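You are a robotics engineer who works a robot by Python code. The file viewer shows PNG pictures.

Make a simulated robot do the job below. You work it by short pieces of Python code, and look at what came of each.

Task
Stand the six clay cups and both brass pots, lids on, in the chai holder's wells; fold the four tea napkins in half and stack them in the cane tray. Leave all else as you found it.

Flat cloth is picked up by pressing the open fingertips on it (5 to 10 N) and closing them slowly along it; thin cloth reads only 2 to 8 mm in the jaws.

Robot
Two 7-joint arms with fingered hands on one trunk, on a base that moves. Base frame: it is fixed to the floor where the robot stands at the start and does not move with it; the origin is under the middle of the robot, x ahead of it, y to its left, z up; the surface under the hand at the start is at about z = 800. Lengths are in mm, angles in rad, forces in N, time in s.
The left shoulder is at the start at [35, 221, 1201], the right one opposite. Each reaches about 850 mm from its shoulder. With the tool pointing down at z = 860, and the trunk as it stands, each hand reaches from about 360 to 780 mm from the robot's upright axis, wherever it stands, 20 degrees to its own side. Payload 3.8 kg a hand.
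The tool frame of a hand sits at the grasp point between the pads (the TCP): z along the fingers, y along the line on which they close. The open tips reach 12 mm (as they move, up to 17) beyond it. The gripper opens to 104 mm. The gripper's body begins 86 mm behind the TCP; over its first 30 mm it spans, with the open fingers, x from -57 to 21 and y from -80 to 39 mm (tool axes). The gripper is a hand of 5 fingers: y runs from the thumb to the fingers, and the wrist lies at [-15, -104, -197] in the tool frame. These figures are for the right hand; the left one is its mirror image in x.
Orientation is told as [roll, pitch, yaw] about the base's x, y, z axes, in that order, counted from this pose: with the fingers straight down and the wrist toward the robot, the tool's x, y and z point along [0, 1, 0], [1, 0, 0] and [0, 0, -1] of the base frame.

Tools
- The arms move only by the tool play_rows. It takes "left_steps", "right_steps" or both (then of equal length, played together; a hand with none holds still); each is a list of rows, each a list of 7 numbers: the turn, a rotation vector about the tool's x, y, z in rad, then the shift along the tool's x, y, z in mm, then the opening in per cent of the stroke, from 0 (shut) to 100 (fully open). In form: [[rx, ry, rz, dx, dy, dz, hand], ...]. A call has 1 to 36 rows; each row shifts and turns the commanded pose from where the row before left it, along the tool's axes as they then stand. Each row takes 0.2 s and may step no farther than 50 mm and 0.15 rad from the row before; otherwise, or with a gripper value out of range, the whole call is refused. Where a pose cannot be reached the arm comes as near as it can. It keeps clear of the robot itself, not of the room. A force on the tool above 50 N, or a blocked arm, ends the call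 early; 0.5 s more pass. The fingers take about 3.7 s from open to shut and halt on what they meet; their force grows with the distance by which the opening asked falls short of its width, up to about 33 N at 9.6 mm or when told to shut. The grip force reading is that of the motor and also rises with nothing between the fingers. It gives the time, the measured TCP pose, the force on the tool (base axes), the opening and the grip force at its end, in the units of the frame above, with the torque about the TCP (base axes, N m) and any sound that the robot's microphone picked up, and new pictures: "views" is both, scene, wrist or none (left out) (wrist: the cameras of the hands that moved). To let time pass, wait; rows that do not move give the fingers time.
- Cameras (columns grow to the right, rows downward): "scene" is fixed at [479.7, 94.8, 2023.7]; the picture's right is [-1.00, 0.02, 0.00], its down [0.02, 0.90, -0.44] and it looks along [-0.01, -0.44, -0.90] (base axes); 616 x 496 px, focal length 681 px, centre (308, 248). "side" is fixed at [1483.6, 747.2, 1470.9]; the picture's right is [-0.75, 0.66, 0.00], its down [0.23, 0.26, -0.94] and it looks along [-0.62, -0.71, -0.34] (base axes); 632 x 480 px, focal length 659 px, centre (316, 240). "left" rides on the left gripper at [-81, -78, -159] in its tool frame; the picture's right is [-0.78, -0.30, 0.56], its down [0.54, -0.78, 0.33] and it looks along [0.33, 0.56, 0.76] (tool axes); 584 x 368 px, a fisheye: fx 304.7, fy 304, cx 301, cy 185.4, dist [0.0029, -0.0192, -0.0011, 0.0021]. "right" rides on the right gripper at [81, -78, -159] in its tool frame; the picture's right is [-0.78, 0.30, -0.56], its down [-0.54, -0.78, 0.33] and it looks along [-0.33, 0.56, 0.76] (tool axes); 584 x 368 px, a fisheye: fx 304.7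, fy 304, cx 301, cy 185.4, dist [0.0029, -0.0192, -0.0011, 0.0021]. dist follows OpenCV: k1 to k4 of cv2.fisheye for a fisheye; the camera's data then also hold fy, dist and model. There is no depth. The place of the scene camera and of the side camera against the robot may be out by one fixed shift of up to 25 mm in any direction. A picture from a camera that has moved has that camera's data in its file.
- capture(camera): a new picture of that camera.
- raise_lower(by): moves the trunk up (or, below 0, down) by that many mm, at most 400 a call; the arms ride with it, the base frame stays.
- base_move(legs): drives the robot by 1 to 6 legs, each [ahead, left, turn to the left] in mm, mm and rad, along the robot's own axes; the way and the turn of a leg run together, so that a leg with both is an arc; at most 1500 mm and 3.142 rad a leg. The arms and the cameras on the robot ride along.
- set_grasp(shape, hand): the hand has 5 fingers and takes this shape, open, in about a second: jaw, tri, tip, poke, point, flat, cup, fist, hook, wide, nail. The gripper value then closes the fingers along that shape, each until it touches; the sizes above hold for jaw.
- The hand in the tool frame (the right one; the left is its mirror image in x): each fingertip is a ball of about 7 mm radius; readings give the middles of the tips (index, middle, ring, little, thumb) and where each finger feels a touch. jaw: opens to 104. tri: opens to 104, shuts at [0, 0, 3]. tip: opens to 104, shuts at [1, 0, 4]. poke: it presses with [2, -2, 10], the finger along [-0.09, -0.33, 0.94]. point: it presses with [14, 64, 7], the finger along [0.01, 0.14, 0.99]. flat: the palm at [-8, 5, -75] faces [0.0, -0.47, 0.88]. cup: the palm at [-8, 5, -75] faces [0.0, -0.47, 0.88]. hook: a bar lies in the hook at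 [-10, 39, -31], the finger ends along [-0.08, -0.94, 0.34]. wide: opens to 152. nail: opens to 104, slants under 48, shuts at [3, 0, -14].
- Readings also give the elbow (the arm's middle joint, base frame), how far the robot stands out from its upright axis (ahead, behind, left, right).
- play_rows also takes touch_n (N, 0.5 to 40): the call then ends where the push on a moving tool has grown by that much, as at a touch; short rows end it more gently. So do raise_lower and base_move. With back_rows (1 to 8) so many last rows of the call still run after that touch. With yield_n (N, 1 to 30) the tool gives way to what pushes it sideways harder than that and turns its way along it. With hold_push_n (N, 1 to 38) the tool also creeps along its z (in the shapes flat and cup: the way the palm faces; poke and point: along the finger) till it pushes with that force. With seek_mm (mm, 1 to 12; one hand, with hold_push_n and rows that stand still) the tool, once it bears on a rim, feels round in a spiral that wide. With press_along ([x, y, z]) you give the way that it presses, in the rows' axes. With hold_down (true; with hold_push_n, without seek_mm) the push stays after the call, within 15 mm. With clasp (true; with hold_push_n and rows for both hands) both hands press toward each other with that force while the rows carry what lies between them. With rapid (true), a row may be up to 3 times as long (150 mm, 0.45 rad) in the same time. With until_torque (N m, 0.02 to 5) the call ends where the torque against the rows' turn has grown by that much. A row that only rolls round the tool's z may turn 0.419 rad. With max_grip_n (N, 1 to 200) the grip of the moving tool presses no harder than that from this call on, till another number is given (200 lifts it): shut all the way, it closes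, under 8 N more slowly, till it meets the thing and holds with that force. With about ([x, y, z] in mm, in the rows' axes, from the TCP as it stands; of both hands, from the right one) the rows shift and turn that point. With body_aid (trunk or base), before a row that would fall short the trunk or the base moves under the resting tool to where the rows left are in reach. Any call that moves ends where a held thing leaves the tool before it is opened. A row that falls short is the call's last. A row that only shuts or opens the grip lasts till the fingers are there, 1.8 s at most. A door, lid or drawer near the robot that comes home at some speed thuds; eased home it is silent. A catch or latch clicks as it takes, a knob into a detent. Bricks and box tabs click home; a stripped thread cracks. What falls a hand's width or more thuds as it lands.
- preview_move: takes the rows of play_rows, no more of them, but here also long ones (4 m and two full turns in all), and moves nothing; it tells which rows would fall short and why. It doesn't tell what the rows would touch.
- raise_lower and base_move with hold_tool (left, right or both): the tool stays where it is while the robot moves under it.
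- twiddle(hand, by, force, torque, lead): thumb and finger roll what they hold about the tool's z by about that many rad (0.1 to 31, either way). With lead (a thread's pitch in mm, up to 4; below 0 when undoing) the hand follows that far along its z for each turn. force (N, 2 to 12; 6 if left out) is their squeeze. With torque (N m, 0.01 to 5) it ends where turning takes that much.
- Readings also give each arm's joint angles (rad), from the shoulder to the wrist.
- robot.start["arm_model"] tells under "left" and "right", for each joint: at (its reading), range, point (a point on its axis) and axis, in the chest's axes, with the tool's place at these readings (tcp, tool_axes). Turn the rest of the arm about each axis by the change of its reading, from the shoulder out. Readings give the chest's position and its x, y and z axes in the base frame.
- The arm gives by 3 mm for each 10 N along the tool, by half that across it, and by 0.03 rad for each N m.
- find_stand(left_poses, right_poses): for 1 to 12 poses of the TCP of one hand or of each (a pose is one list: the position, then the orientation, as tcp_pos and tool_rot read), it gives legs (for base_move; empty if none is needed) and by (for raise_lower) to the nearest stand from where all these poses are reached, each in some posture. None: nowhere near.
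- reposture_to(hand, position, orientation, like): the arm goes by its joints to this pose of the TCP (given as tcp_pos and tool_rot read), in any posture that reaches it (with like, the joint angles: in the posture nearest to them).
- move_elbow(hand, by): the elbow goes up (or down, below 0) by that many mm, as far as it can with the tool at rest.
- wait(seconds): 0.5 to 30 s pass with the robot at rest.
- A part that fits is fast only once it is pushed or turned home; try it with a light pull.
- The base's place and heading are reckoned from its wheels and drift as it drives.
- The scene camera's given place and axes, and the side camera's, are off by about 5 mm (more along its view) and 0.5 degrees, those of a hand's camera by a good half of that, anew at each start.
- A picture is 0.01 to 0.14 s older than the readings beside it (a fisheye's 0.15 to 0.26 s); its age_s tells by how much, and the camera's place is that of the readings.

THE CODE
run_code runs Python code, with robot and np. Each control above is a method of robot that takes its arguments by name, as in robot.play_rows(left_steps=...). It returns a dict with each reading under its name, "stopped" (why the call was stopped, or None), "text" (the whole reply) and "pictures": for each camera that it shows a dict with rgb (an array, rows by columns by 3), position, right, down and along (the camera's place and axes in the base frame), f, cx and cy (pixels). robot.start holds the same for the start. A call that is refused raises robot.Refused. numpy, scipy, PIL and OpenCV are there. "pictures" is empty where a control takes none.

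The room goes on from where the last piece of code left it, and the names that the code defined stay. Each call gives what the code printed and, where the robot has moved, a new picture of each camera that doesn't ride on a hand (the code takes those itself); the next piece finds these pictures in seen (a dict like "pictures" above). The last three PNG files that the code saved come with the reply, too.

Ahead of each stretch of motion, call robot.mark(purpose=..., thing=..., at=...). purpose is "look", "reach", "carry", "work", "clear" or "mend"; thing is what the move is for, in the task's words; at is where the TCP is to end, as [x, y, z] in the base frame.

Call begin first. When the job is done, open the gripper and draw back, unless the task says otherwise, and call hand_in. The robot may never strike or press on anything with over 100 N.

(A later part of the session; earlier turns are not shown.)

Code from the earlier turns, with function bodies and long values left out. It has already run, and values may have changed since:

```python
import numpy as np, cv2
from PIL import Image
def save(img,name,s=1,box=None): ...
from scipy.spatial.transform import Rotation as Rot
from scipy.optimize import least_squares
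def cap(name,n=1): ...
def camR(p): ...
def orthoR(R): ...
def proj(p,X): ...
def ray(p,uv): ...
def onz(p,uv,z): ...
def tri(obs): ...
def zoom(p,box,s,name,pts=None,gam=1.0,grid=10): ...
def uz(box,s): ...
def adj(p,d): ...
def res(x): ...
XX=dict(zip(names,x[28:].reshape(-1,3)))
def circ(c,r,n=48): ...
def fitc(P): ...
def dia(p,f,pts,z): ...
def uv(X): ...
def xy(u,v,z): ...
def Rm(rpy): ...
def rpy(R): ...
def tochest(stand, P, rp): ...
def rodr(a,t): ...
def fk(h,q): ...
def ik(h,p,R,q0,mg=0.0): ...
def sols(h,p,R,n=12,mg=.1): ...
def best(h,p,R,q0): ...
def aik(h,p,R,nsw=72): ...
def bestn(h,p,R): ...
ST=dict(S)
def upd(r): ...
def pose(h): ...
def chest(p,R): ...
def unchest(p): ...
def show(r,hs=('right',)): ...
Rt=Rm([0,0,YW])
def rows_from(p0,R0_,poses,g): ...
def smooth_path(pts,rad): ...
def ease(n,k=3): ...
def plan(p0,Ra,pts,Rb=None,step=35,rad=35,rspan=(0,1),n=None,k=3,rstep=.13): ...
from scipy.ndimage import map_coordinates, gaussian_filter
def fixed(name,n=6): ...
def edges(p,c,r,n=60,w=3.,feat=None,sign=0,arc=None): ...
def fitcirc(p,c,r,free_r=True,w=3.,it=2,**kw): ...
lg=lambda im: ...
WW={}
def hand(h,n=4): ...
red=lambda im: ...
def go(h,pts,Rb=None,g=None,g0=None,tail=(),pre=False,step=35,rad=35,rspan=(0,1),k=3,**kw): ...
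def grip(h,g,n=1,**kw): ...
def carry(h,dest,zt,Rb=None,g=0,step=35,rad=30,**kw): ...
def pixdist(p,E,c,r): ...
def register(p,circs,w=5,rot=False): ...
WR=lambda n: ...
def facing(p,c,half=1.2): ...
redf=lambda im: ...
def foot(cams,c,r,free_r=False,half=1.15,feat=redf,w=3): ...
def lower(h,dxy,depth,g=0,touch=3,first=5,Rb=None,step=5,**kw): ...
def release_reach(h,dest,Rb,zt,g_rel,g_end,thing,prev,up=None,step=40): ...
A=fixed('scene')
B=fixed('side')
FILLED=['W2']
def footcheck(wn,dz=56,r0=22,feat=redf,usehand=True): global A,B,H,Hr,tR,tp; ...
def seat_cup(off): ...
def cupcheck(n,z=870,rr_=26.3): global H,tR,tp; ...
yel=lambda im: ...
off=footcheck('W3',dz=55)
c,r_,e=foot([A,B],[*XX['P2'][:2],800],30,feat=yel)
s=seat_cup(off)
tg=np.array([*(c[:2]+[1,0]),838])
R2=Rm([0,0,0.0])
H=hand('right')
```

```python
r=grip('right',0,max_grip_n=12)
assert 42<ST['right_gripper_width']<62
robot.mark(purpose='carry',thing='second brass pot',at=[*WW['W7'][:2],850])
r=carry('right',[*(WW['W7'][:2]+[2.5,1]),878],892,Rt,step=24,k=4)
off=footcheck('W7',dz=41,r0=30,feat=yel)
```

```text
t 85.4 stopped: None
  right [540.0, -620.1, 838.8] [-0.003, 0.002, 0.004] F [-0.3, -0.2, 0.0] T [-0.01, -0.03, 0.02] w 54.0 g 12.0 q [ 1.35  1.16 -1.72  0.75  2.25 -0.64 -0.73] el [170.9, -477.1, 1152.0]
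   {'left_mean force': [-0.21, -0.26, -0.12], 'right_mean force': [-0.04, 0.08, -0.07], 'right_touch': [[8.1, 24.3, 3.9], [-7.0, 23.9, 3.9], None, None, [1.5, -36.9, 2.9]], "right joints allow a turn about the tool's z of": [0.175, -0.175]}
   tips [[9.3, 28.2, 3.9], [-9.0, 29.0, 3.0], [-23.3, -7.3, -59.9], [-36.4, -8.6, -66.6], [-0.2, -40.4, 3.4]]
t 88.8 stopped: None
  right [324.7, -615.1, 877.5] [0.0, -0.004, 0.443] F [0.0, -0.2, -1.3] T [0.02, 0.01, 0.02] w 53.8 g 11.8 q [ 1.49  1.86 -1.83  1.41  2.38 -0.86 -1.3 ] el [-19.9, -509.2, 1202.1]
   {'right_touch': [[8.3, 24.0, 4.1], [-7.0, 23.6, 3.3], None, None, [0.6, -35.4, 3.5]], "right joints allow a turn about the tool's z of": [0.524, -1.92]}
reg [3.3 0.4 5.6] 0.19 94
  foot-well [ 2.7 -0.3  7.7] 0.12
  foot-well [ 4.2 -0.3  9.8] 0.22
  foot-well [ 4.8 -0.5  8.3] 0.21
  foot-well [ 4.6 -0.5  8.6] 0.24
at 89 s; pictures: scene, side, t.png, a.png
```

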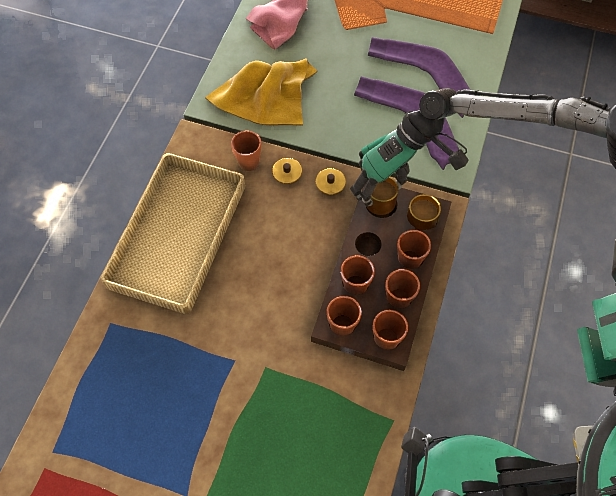

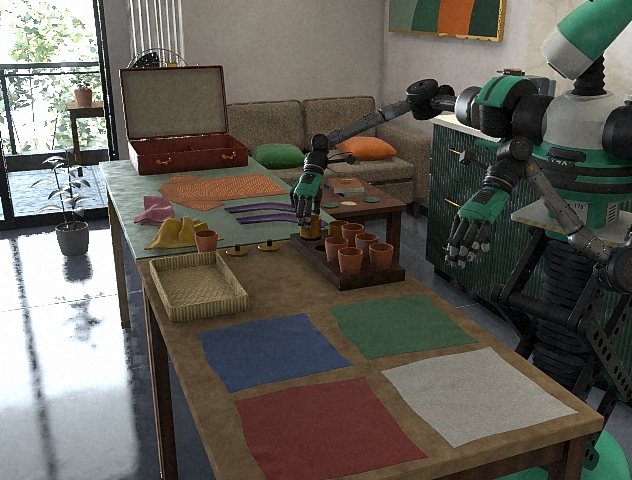

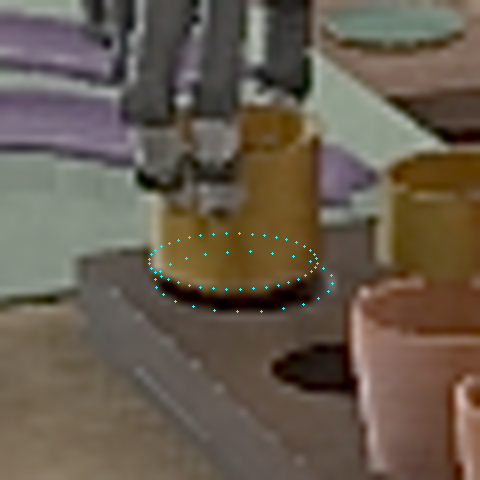

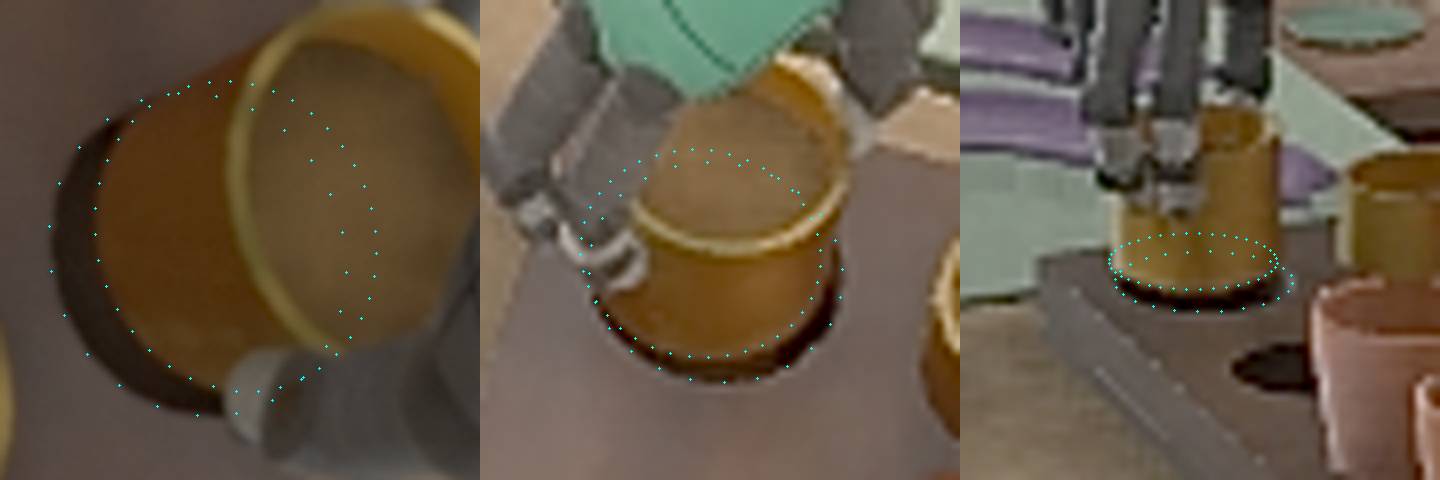

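```python
A=fixed('scene',12); B=fixed('side',12); H=hand('right',8); tp,tR=pose('right')
lum=lambda im:im@[.3,.59,.11]
w7=WW['W7']
# well arc in each fixed camera
for p_ in (A,B):
    print('well', fitcirc(p_,w7,31.9,free_r=False,sign=1,w=2,arc=facing(p_,w7,1.0))[0]-w7)
print('foot lum AB',foot([A,B],w7+[3,0,8],30,feat=lum,half=1.0,w=2)[0]-w7)
for dz in (2.3,4,5.6):
    Hq=dict(H); Hq['position']=H['position']+[0,0,dz]
    cw=fitcirc(Hq,w7+[-2,0,0],31.9,free_r=False,sign=1,w=5,arc=facing(H,w7,1.0),it=3)
    w5=fitcirc(Hq,WW['W5']+[-2,0,0],25.6,free_r=True,sign=1,w=5,it=3)
    for hz in (7,8.5):
        cf=fitcirc(Hq,cw[0]+[4,0,hz],30,free_r=False,sign=-1,w=5,feat=lum,arc=facing(H,w7,1.0),it=3)
        print(dz,hz,'well',(cw[0]-w7).round(1),round(cw[2],2),'w5',(w5[0]-WW['W5']).round(1),round(w5[1],1),'foot-well',(cf[0]-cw[0]).round(1),round(cf[2],2))
c=w7+[3,0,8]
zoom(A,(360,180,405,225),16,'a.png',np.vstack([proj(A,circ(w7,31.9,24)),proj(A,circ(c,30,40))]),gam=.6)
```

```text
well [0.092 0.224 0.   ]
well [0.275 0.513 0.   ]
foot lum AB [ 2.095 -0.482  7.291]
2.3 7 well [-4.  -0.1  0. ] 0.09 w5 [-5.5 -1.1  0. ] 25.2 foot-well [ 4.8 -0.7  7. ] 0.14
2.3 8.5 well [-4.  -0.1  0. ] 0.09 w5 [-5.5 -1.1  0. ] 25.2 foot-well [ 4.2 -0.5  8.5] 0.14
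4 7 well [-3.4 -0.3  0. ] 0.1 w5 [-4.4 -0.7  0. ] 25.4 foot-well [ 4.9 -0.8  7. ] 0.16
4 8.5 well [-3.4 -0.3  0. ] 0.1 w5 [-4.4 -0.7  0. ] 25.4 foot-well [ 4.3 -0.5  8.5] 0.15
5.6 7 well [-2.9 -0.5  0. ] 0.15 w5 [-3.4 -0.4  0. ] 25.6 foot-well [ 4.9 -0.8  7. ] 0.16
5.6 8.5 well [-2.9 -0.5  0. ] 0.15 w5 [-3.4 -0.4  0. ] 25.6 foot-well [ 4.4 -0.6  8.5] 0.16
at 89 s; pictures: a.png
```

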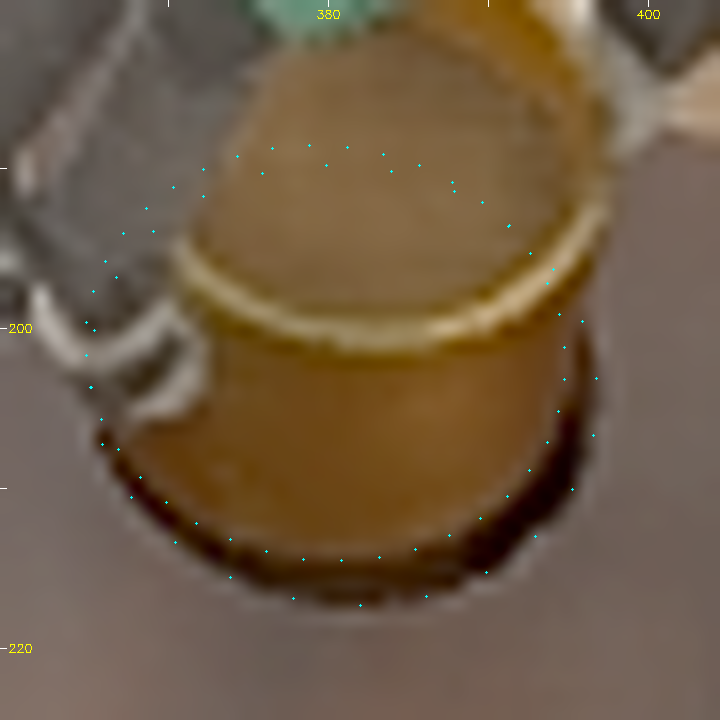

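```python
z0=pose('right')[0][2]
r=lower('right',[-3.4,0.6],7.7+27,first=3,step=4)
print('sunk',z0-pose('right')[0][2]-7.7)
H=hand('right'); zoom(H,(150,120,450,368),3,'a.png',None,gam=.6)
```

```text
t 91.2 stopped: stopped in row 9 (right hand): the force on the tool changed by as much as was asked; the commanded pose now lies on the row's line, as far along as the tool got
  right [322.5, -614.0, 849.6] [0.0, -0.002, 0.443] F [0.2, 0.7, -0.8] T [-0.03, -0.03, -0.02] w 53.0 g 12.4 q [ 1.49  1.82 -1.92  1.38  2.46 -0.8  -1.38] el [-10.0, -511.1, 1197.9]
   {'right_touch': [[8.8, 23.4, 4.5], [-7.2, 23.7, 4.1], None, None, [1.1, -36.8, 3.9]], "right joints allow a turn about the tool's z of": [0.524, -1.92], 'stopped in row 9 (right hand)': "the force on the tool changed by as much as was asked; the commanded pose now lies on the row's line, as far along as the tool got"}
sunk 20.199999999999978
at 91 s; pictures: scene, side, a.png
```

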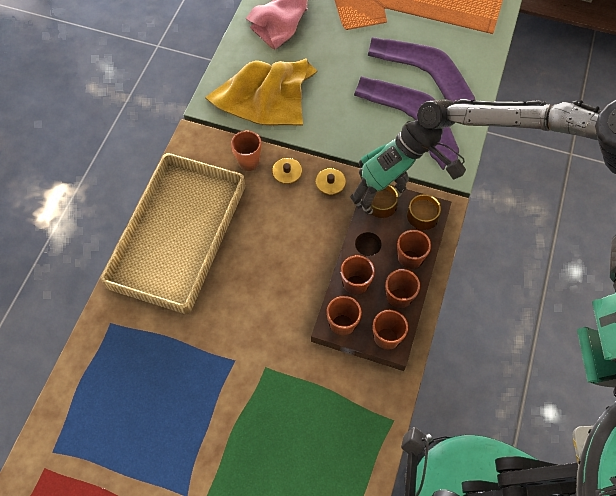

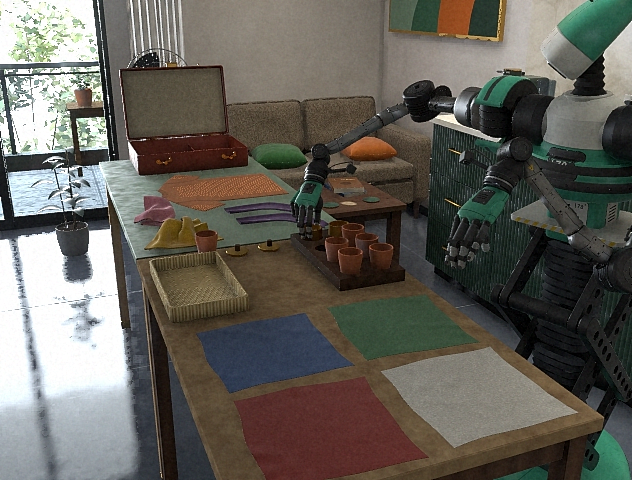

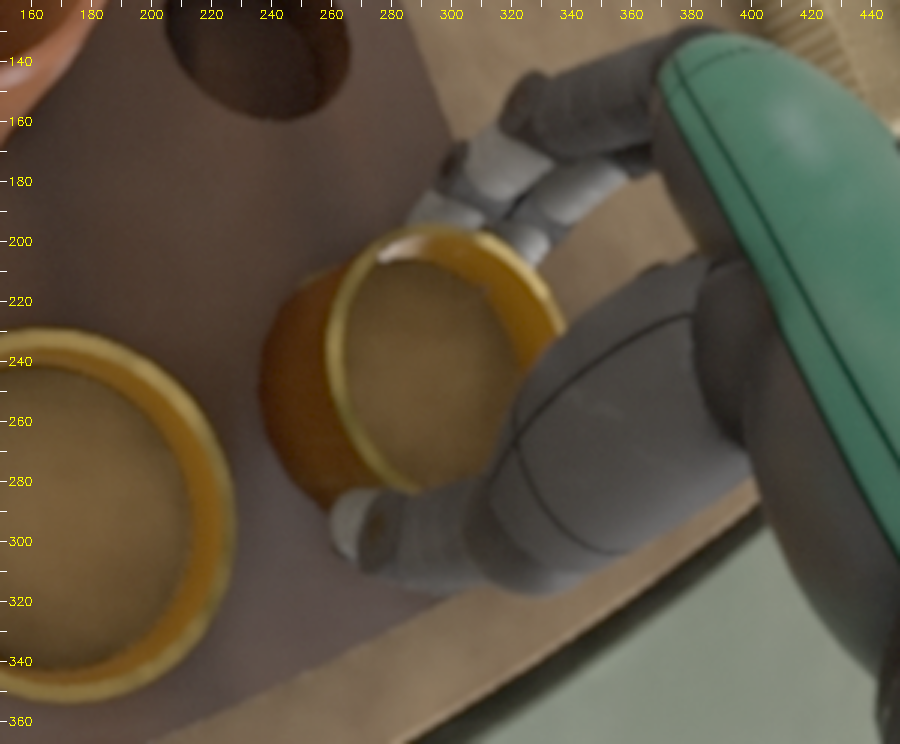

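```python
FILLED.append('W7')
R3=Rm([0,0,0.1]); tg=np.array([421.8,-686,824.])+R3@[0,1,0]
p,R=pose('right')
robot.mark(purpose='clear',thing='second brass pot',at=[float(p[0]),float(p[1]),890.])
upd(robot.play_rows(right_steps=[[0,0,0,0,0,0,72.]])); print(ST['right_gripper_width'])
robot.mark(purpose='reach',thing='first lid',at=tg.tolist())
p,R=pose('right')
ps=plan(p,R,[[p[0],p[1],892],[tg[0],tg[1],892],tg],R3,step=18,rad=25,rspan=(.2,.8))
gs=[72 if q[0][2]<875 and i<4 else 36 for i,q in enumerate(ps)]; print(len(ps),gs)
r=upd(robot.play_rows(right_steps=rows_from(p,R,ps,gs))); show(r); print(r['right_fingertips'])
H=hand('right'); tp,tR=pose('right'); B=fixed('side')
zoom(H,(200,160,400,330),5,'a.png',np.vstack([proj(H,circ([421.8,-686,809.5],31,24)),proj(H,circ([421.8,-686,826],7.5,12)),proj(H,tp+np.array(ST['right_fingertips'])@tR.T)]),gam=.7)
zoom(B,(240,215,300,265),14,'b.png',proj(B,tp+np.array(ST['right_fingertips'])@tR.T),gam=.6)
```

```text
76.0
14 [72, 72, 36, 36, 36, 36, 36, 36, 36, 36, 36, 36, 36, 36]
t 96.0 stopped: None
  right [422.9, -686.5, 824.1] [-0.004, -0.002, 0.101] F [-0.1, 0.0, -0.2] T [0.01, -0.02, 0.01] w 37.2 g 0.0 q [ 1.25  1.39 -1.78  0.8   2.66 -0.72 -1.23] el [107.1, -502.9, 1162.0]
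   {"right joints allow a turn about the tool's z of": [0.175, -0.175]}
[[8.9, 26.9, 3.9], [-8.0, 25.2, 3.7], [-24.8, -7.2, -54.8], [-36.6, -8.3, -62.6], [0.4, -26.9, 3.7]]
at 96 s; pictures: scene, side, a.png, b.png
```

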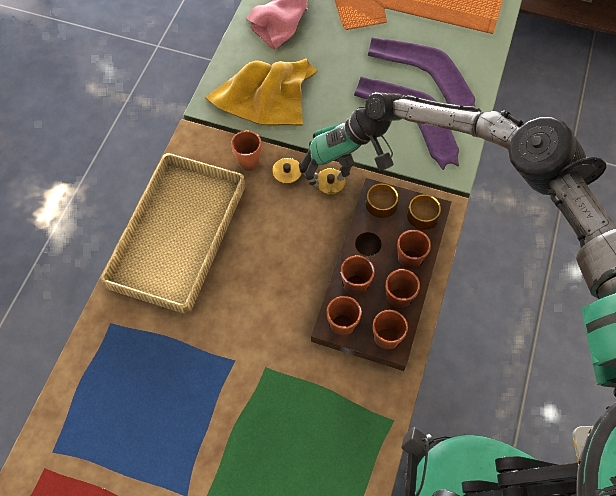

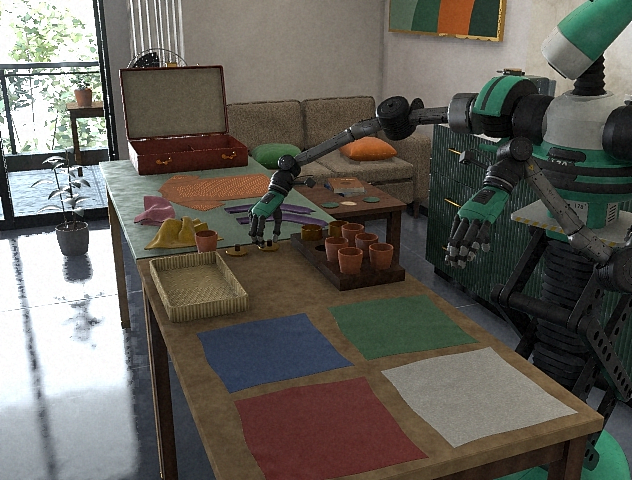

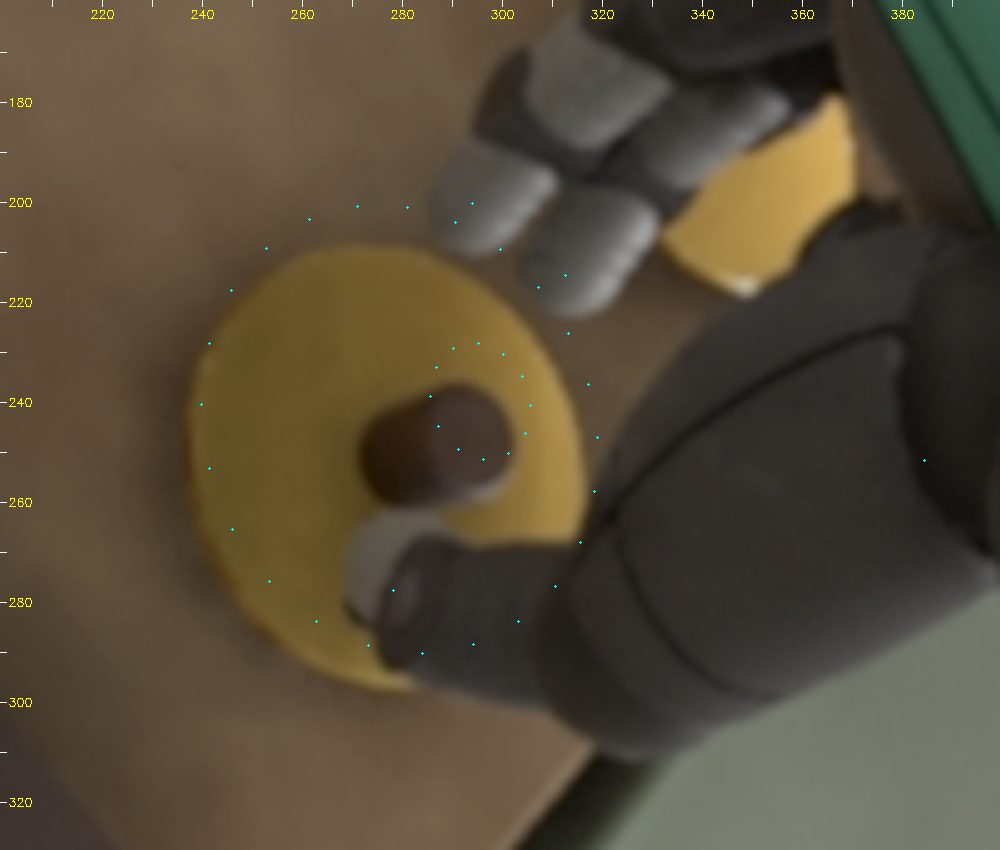

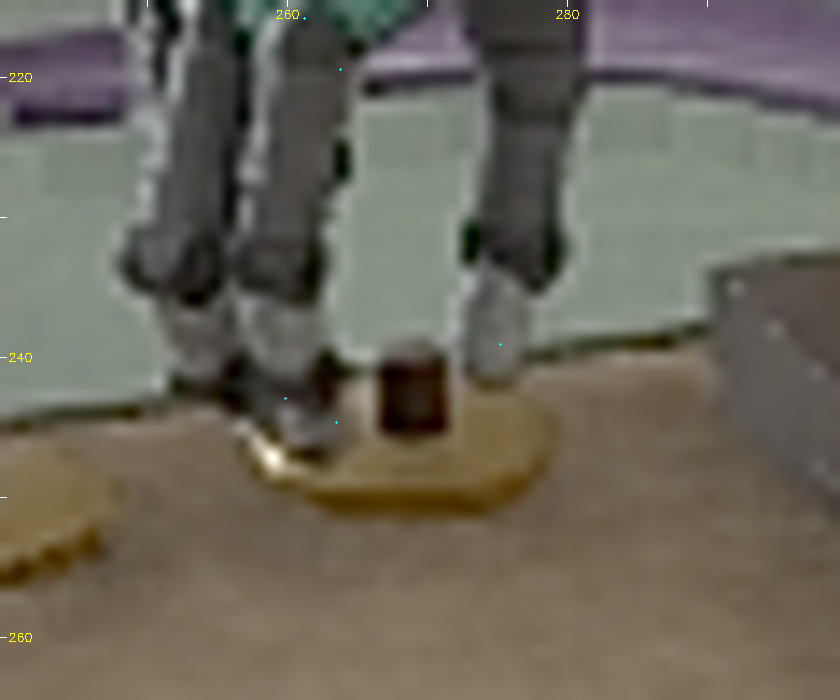

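```python
def lidfit(H,c0,R=31.0,feat=yel,sign=-1,w=10):
    c=np.array(c0,float)
    for it in range(3):
        E=edges(H,c,R,n=90,feat=feat,sign=sign,w=w if it==0 else 3); E=E[E[:,2]>.4*np.median(E[:,2])]
        s=least_squares(lambda x:pixdist(H,E,x,R),c,loss='cauchy',f_scale=.3); c=s.x
    return c,float(np.median(abs(s.fun))),len(E)
for R_ in (30.5,31,31.5):
    c,e,k=lidfit(H,[417,-688,808],R_); print(R_,c.round(1),(tR.T@(c-tp)).round(1),e,k)
k5=uz((200,160),5)
c,e,k=lidfit(H,[417,-688,808],31)
for zt in (14,16,18): print('knob top',zt,(onz(H,[k5(470,440)],c[2]+zt)[0]-c).round(1))
zoom(H,(200,160,400,330),5,'a.png',np.vstack([proj(H,circ(c,31,24)),proj(H,circ(c+[0,0,16],7,12)),proj(H,circ(c,7,12))]),gam=.7)
```

```text
30.5 [ 415.9 -686.8  808.9] [ 0.5 -7.  15.1] 0.1967523121257781 73
31 [ 417.3 -688.   806.1] [-0.8 -5.8 18. ] 0.18516706783987558 73
31.5 [ 418.6 -689.1  803.3] [-2.1 -4.6 20.8] 0.1878513091536646 73
knob top 14 [ 2.2 -1.8 14. ]
knob top 16 [ 1.1 -0.8 16. ]
knob top 18 [ 0.1  0.1 18. ]
at 96 s; pictures: a.png
```

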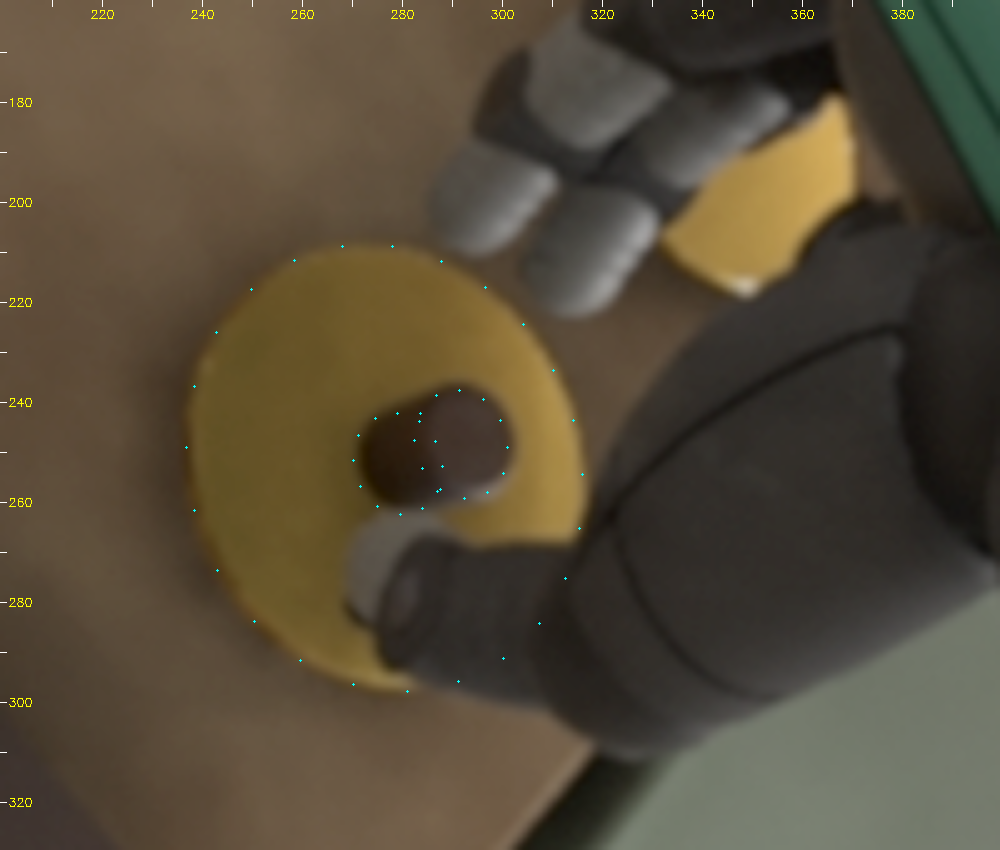

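```python
r=upd(robot.play_rows(right_steps=[[0,0,0,-.4,-4.5,3.8,33.],[0,0,0,0,0,0,0.]],max_grip_n=9)); show(r); print(r['right_fingertips'])
H=hand('right'); tp,tR=pose('right')
c,e,k=lidfit(H,tp+tR@[0,-1.5,14],31); print((tR.T@(c-tp)).round(1),e,k)
zoom(H,(200,160,400,330),5,'a.png',np.vstack([proj(H,circ(c,31,24))]),gam=.7)
```

```text
t 98.2 stopped: None
  right [418.3, -687.7, 820.4] [-0.004, -0.002, 0.101] F [-0.2, -0.1, -0.4] T [0.04, -0.06, 0.02] w 9.0 g 6.3 q [ 1.23  1.4  -1.78  0.8   2.68 -0.72 -1.24] el [105.0, -504.0, 1162.1]
   {'right_touch': [[6.8, 5.8, 4.0], [-5.2, 6.0, 2.9], None, None, [-0.1, -7.3, 3.5]], "right joints allow a turn about the tool's z of": [0.175, -0.175]}
[[8.8, 9.2, 4.4], [-8.8, 10.7, 2.8], [-25.3, -6.4, -60.4], [-36.1, -7.9, -65.6], [-0.2, -12.5, 1.7]]
[ 0.6  2.2 12.3] 0.2023917014253524 58
at 98 s; pictures: scene, side, a.png
```

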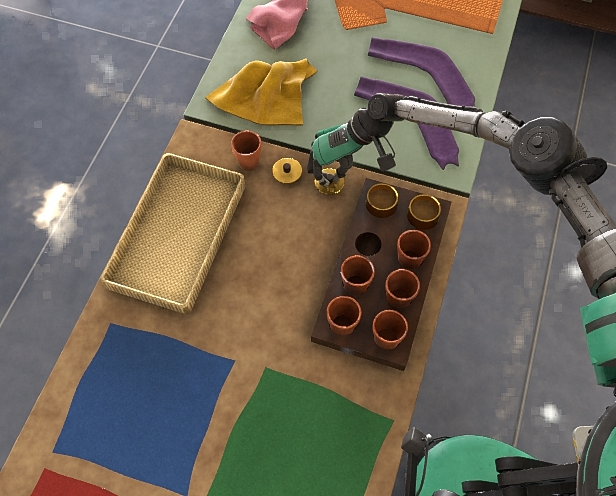

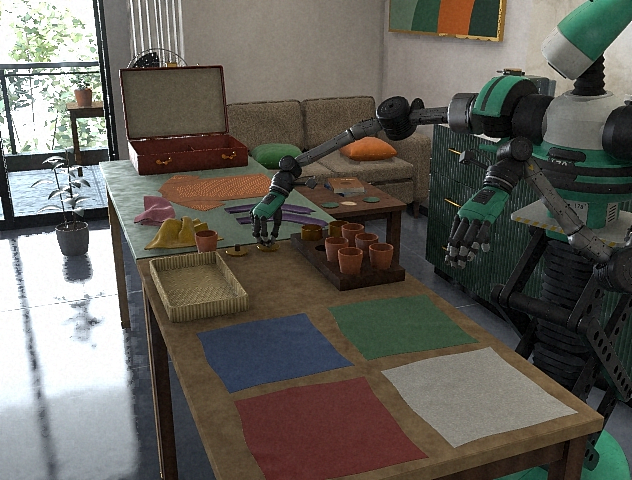

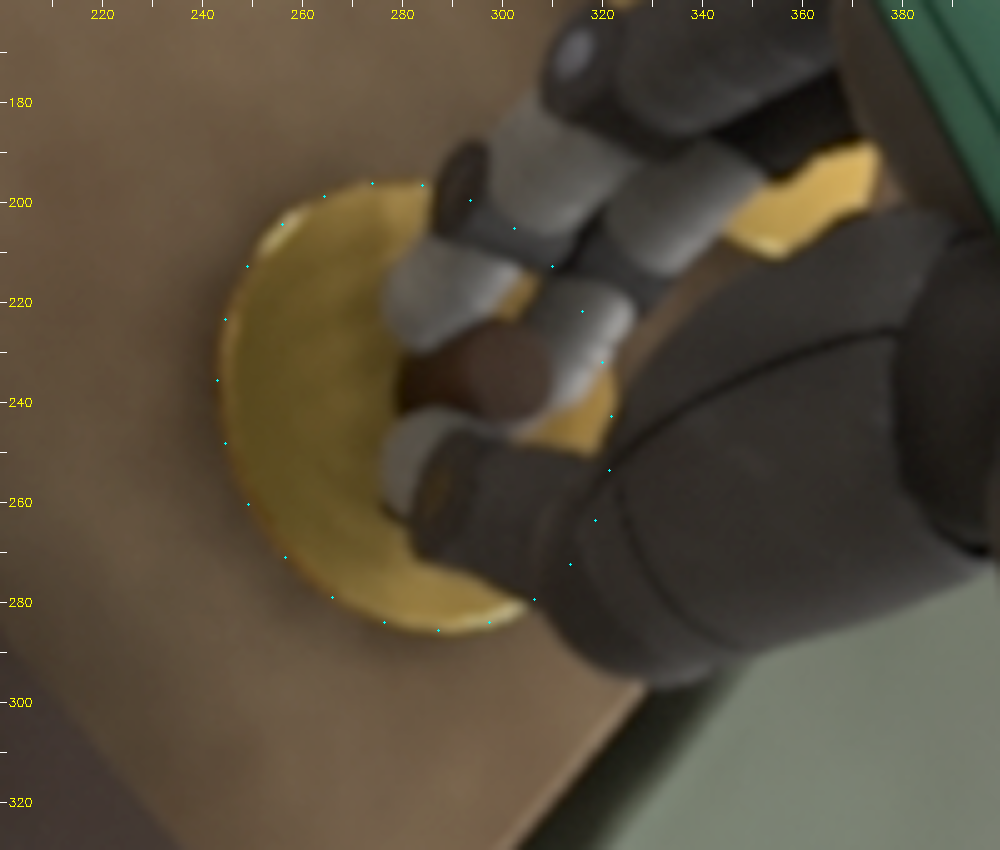

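```python
A=fixed('scene',10); B=fixed('side',10)
PT={}
for n in ['W7','W8']:
    for z in (858,860,862):
        a=fitcirc(A,[*WW[n][:2],z],30.6,feat=lum,sign=-1,w=1.6); b=fitcirc(A,[*WW[n][:2],z],26.5,feat=lum,sign=1,w=1.6)
        print(n,z,'outer',(a[0]-WW[n]).round(1),round(2*a[1],1),round(a[2],2),'inner',(b[0]-WW[n]).round(1),round(2*b[1],1),round(b[2],2))
zoom(A,(355,175,450,235),12,'b.png',np.vstack([proj(A,circ(WW[n]+[0,0,30],30,24)) for n in ['W7','W8']]),gam=.7)
robot.mark(purpose='carry',thing='first lid',at=[*WW['W8'][:2],873])
d=np.array([*WW['W8'][:2],886.])-R3@[0.6,2,0]
r=carry('right',d,900,R3,step=25,rad=20)
H=hand('right'); tp,tR=pose('right')
c,e,k=lidfit(H,tp+tR@[0,2,12.5],31); print((tR.T@(c-tp)).round(1),e,k)
zoom(H,(150,120,450,368),4,'a.png',np.vstack([proj(H,circ(c,31,24)),proj(H,circ(WW['W8']+[0,0,30],30,24))]),gam=.6)
B=fixed('side',10); zoom(B,(290,195,370,255),12,'c.png',None,gam=.6)
```

```text
W7 858 outer [ 0.5 -0.3 28. ] 62.3 0.17 inner [ 0.6 -0.2 28. ] 54.3 0.18
W7 860 outer [ 0.7  0.9 30. ] 62.2 0.14 inner [ 0.8  0.9 30. ] 54.1 0.19
W7 862 outer [ 1.   2.1 32. ] 62.0 0.19 inner [ 1.1  2.1 32. ] 54.1 0.18
W8 858 outer [ 0.1 -2.  28. ] 62.4 0.12 inner [ 0.1 -1.9 28. ] 54.3 0.21
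W8 860 outer [ 0.5 -0.8 30. ] 62.3 0.14 inner [ 0.6 -0.8 30. ] 54.2 0.19
W8 862 outer [ 0.9  0.3 32. ] 62.2 0.18 inner [ 1.   0.3 32. ] 54.1 0.19
t 101.4 stopped: None
  right [240.3, -587.8, 886.4] [0.003, -0.005, 0.1] F [0.0, 0.0, -0.6] T [0.0, -0.01, -0.01] w 7.8 g 9.1 q [ 1.39  2.23 -1.82  1.85  2.19 -0.58 -0.92] el [-118.1, -468.9, 1234.0]
   {'right_touch': [[6.7, 4.6, 3.8], [-5.3, 5.6, 4.0], None, None, [0.0, -6.2, 3.0]], "right joints allow a turn about the tool's z of": [0.349, -2.618]}
[ 0.5  1.6 10.5] 0.2893863108871333 57
at 101 s; pictures: scene, side, b.png, a.png, c.png
```

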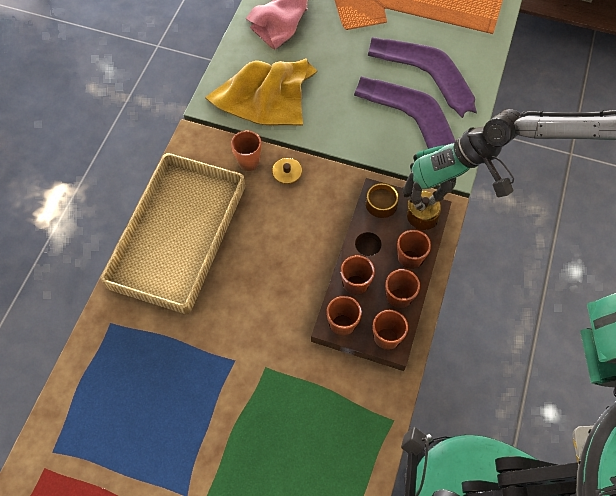

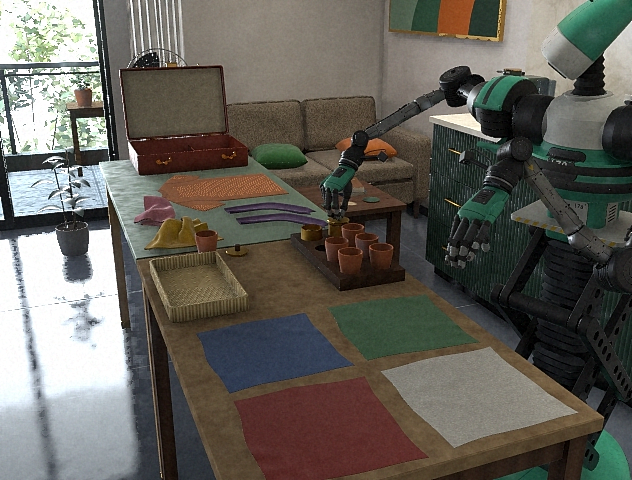

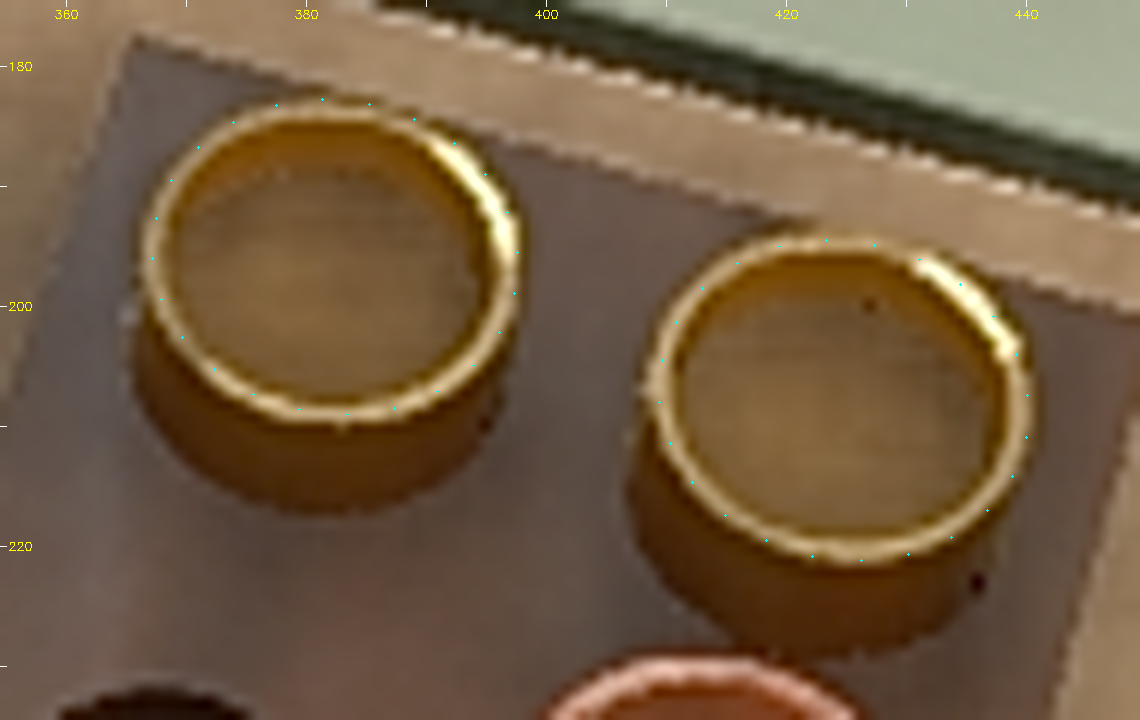

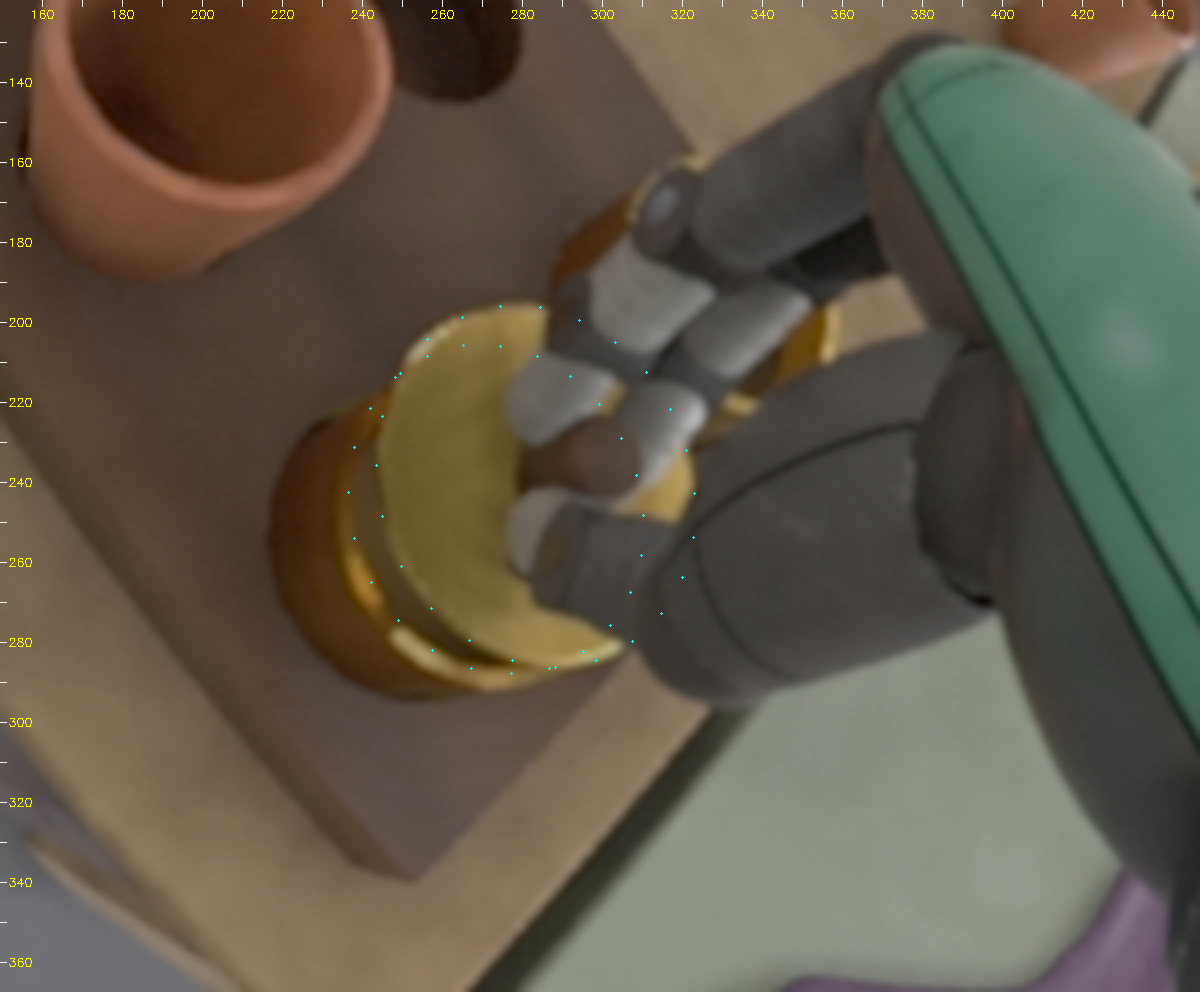

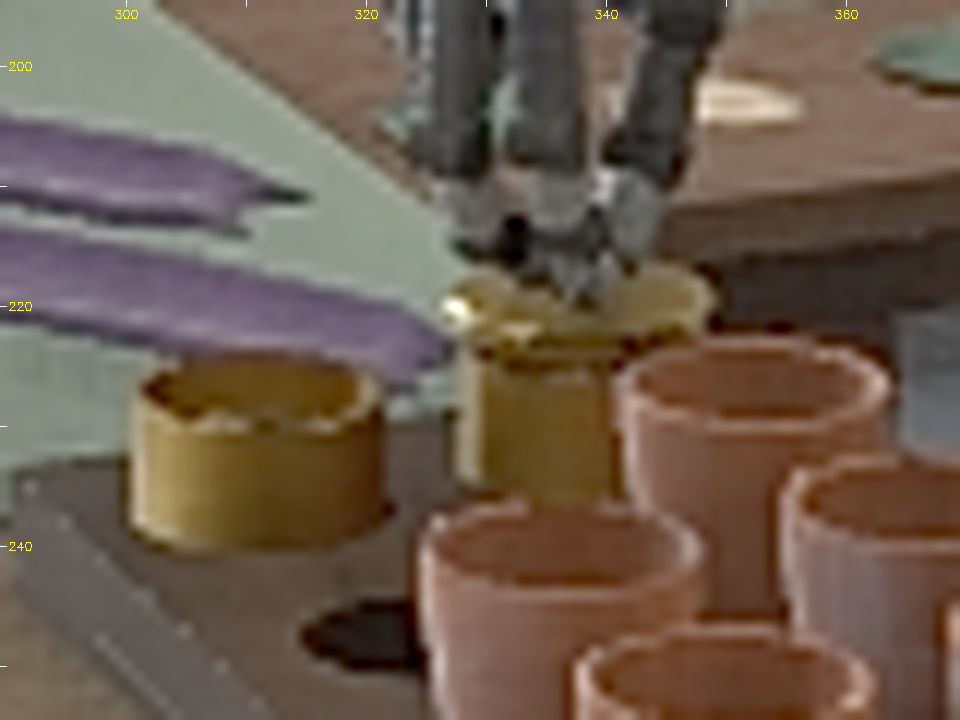

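```python
PT={'W7':WW['W7']+[.7,.9,30],'W8':WW['W8']+[.5,-.8,30]}
def tcirc(x,R,a):
    Rr=Rot.from_rotvec([x[3],x[4],0]).as_matrix(); return x[:3]+np.c_[R*np.cos(a),R*np.sin(a),0*a]@Rr.T
def tedges(p,x,R,a,feat,sign,w):
    F=gaussian_filter(feat(p['rgb'].astype(float)),.6); q=proj(p,tcirc(x,R,a)); t=proj(p,tcirc(x,R,a+.01))-q
    nr=np.c_[t[:,1],-t[:,0]]; nr/=np.linalg.norm(nr,axis=1)[:,None]; nr*=np.sign(((proj(p,tcirc(x,R+1,a))-q)*nr).sum(1))[:,None]
    s=np.arange(-w,w+.01,.1); out=[]
    for ai,qi,ni in zip(a,q,nr):
        P=qi+s[:,None]*ni; f=lambda P:map_coordinates(F,[P[:,1],P[:,0]],order=1)
        g=np.convolve((f(P+.7*ni)-f(P-.7*ni))*sign,np.ones(7)/7,'same'); i=g.argmax()
        if 3<i<len(s)-4 and g[i]>3: out.append([*P[i],ai,*ni])
    return np.array(out)
def tfit(cams,x0,R=31.,feat=lum,tiltprior=.3):
    x=np.array(x0,float); a=np.linspace(0,2*np.pi,90,endpoint=False)
    for it in range(3):
        Es=[(p,tedges(p,x,R,a,feat,-1,(4 if p.get('model') else 2) if it==0 else 2)) for p in cams]
        f=lambda x:np.concatenate([((proj(p,tcirc(x,R,E[:,2]))-E[:,:2])*E[:,3:5]).sum(1) for p,E in Es]+[x[3:]/tiltprior])
        s=least_squares(f,x,loss='cauchy',f_scale=.25,x_scale=[1,1,1,.03,.03]); x=s.x
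    return x,float(np.median(abs(s.fun)))
A=fixed('scene',10); H=hand('right',8)
Hr,d,e,k=register(H,[(PT['W8'],30,-1),(WW['W5'],25.6,1),(WW['W6']+[0,0,50],26.4,1)],w=5); print('reg',d[:3],e,k)
for cs in ([Hr],[A,B],[A,B,Hr]):
    x,e=tfit(cs,[*(c+d[:3]),0,0]); print((x[:3]-PT['W8']).round(1),x[3:].round(3),round(e,2))
aa=np.linspace(0,6.28,32); ims=[]
for p_,half,s in ((Hr,60,4),(A,20,12),(B,20,12)):
    q=proj(p_,PT['W8']+[0,0,8])[0].round().astype(int)
    zoom(p_,(q[0]-half,q[1]-half,q[0]+half,q[1]+half),s,'/tmp/t.png',np.vstack([proj(p_,circ(PT['W8'],30,16)),proj(p_,tcirc(x,31,aa))]),gam=.7,grid=0); ims.append(np.array(Image.open('/tmp/t.png')))
Image.fromarray(np.hstack(ims)).save('a.png')
```

```text
reg [1.408 0.048 5.82 ] 0.2952677009397935 124
[ 1.4  2.2 22.1] [0.007 0.017] 0.26
[ 8.  11.9 32.9] [-0.045 -0.021] 0.3
[ 1.4  2.2 22.1] [0.007 0.015] 0.51
at 101 s; pictures: t.png, a.png
```

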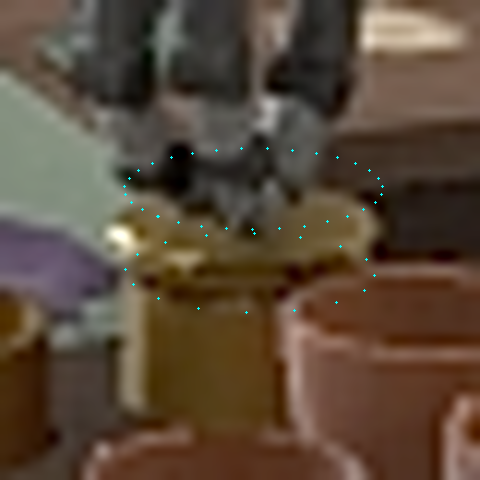

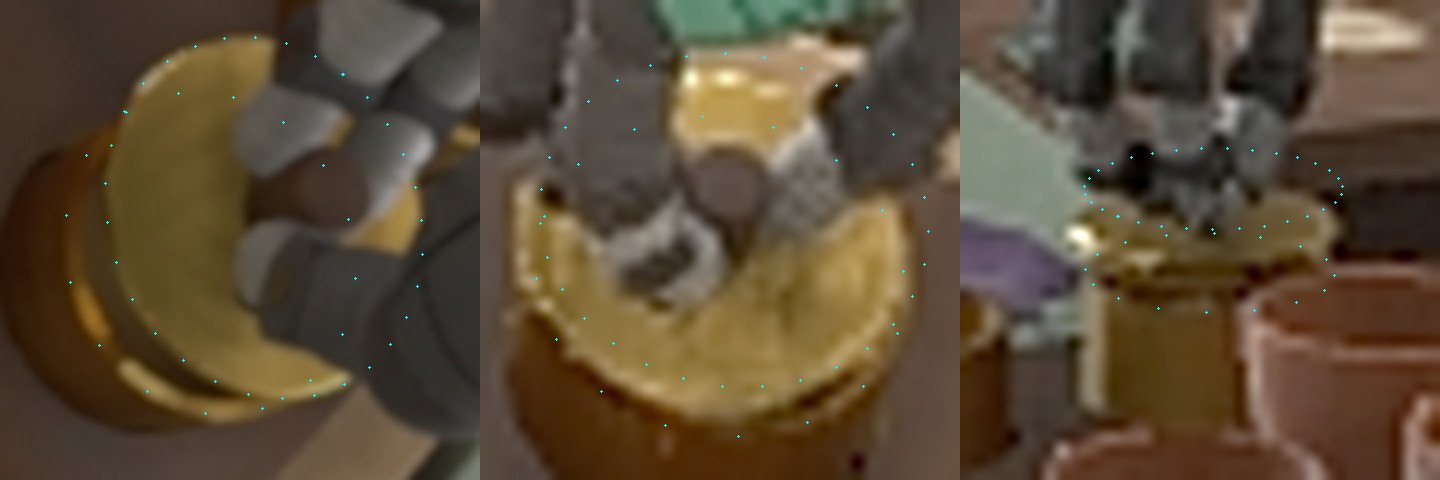

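```python
def lidview(cams,x,pot,R=31):
    ims=[]
    for p_ in cams:
        half,s=(60,4) if p_.get('model') else (20,12)
        q=proj(p_,pot+[0,0,8])[0].round().astype(int)
        zoom(p_,(q[0]-half,q[1]-half,q[0]+half,q[1]+half),s,'/tmp/t.png',np.vstack([proj(p_,circ(pot,30,16)),proj(p_,tcirc(x,R,aa))]),gam=.7,grid=0); ims.append(np.array(Image.open('/tmp/t.png')))
    Image.fromarray(np.hstack(ims)).save('a.png')
for ft in (lum,yel):
  for cs in ([A,B],):
    x,e=tfit(cs,[*(PT['W8']+[3,1,12]),0,0],feat=ft,tiltprior=.1); print((x[:3]-PT['W8']).round(1),x[3:].round(3),round(e,2))
# knob top by hand in the scene and hand pictures
q=proj(A,PT['W8']+[0,0,8])[0].round().astype(int); ka=uz((q[0]-20,q[1]-20),12)(728-480,180)
q=proj(Hr,PT['W8']+[0,0,8])[0].round().astype(int); kh=uz((q[0]-60,q[1]-60),4)(327,190)
K,er=tri([(A,ka),(Hr,kh)]); print('knob top',(K-PT['W8']).round(1),er)
for z in (26,28,30,32): print(z,(onz(A,[ka],860+z)[0]-PT['W8']).round(1),(onz(Hr,[kh],860+z)[0]-PT['W8']).round(1))
lidview([Hr,A,B],x,PT['W8'])
```

```text
[ 3.8  1.7 12.7] [0.039 0.05 ] 0.31
[ 3.5  0.4 11.5] [0.017 0.064] 0.29
knob top [ 4.   1.2 33.6] [array([-0. , -0.3]), array([-0.8, -0.2])]
26 [ 2.4 -2.6 26. ] [ 8.7 -2.7 26. ]
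28 [ 2.8 -1.4 28. ] [ 7.5 -1.8 28. ]
30 [ 3.2 -0.3 30. ] [ 6.3 -0.9 30. ]
32 [ 3.7  0.9 32. ] [ 5.2 -0.  32. ]
at 101 s; pictures: t.png, a.png
```

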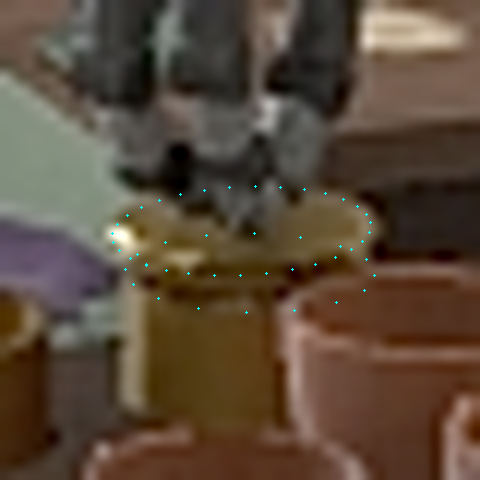

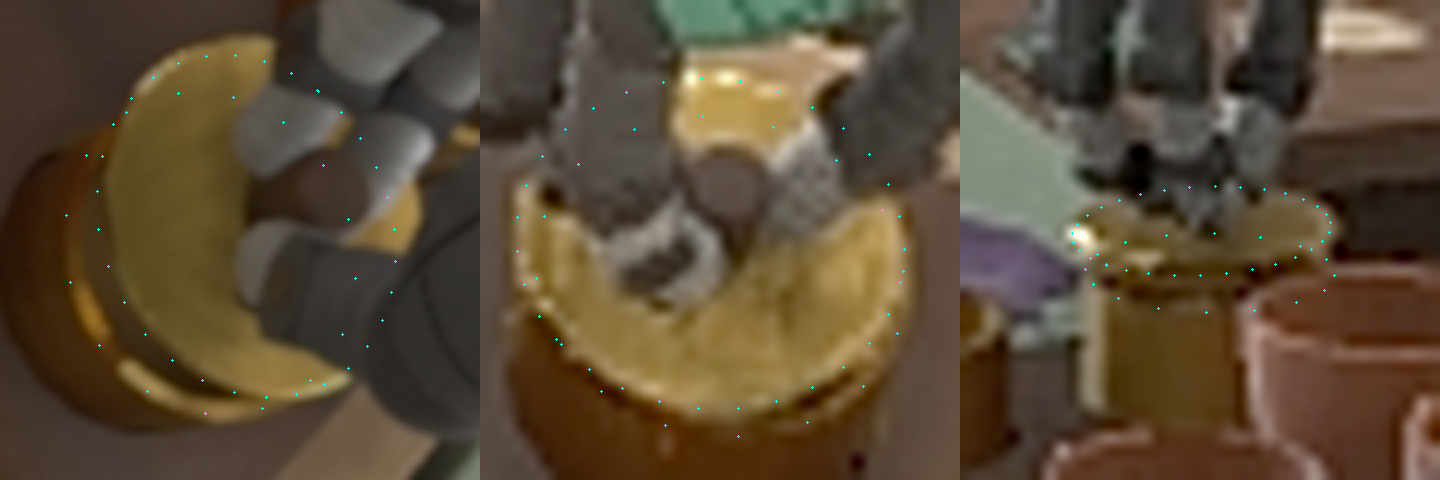

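```python
z0=pose('right')[0][2]
r=lower('right',[-3.6,-0.6],17,first=1,step=2.5,touch=3)
print('went down',z0-pose('right')[0][2])
A=fixed('scene',10); B=fixed('side',10); H=hand('right',8)
Hr,d,e,k=register(H,[(WW['W5'],25.6,1),(WW['W6']+[0,0,50],26.4,1)],w=5); print(d[:3])
lidview([Hr,A,B],np.r_[PT['W8']+[0,0,2.5],0,0],PT['W8'],32)
```

```text
t 103.5 stopped: stopped in row 8 (right hand): the force on the tool changed by as much as was asked; the commanded pose now lies on the row's line, as far along as the tool got
  right [236.7, -588.3, 875.1] [0.003, -0.003, 0.1] F [0.3, -0.3, 0.5] T [0.01, 0.03, 0.03] w 9.0 g 7.5 q [ 1.41  2.22 -1.86  1.83  2.2  -0.57 -0.95] el [-117.0, -469.9, 1229.9]
   {'right_touch': [[5.2, 5.4, 4.2], [-4.5, 5.9, 5.3], None, None, [1.0, -9.0, 3.2]], "right joints allow a turn about the tool's z of": [0.349, -2.618], 'stopped in row 8 (right hand)': "the force on the tool changed by as much as was asked; the commanded pose now lies on the row's line, as far along as the tool got"}
went down 11.299999999999955
[0.426 0.365 1.757]
at 104 s; pictures: scene, side, t.png, a.png
```

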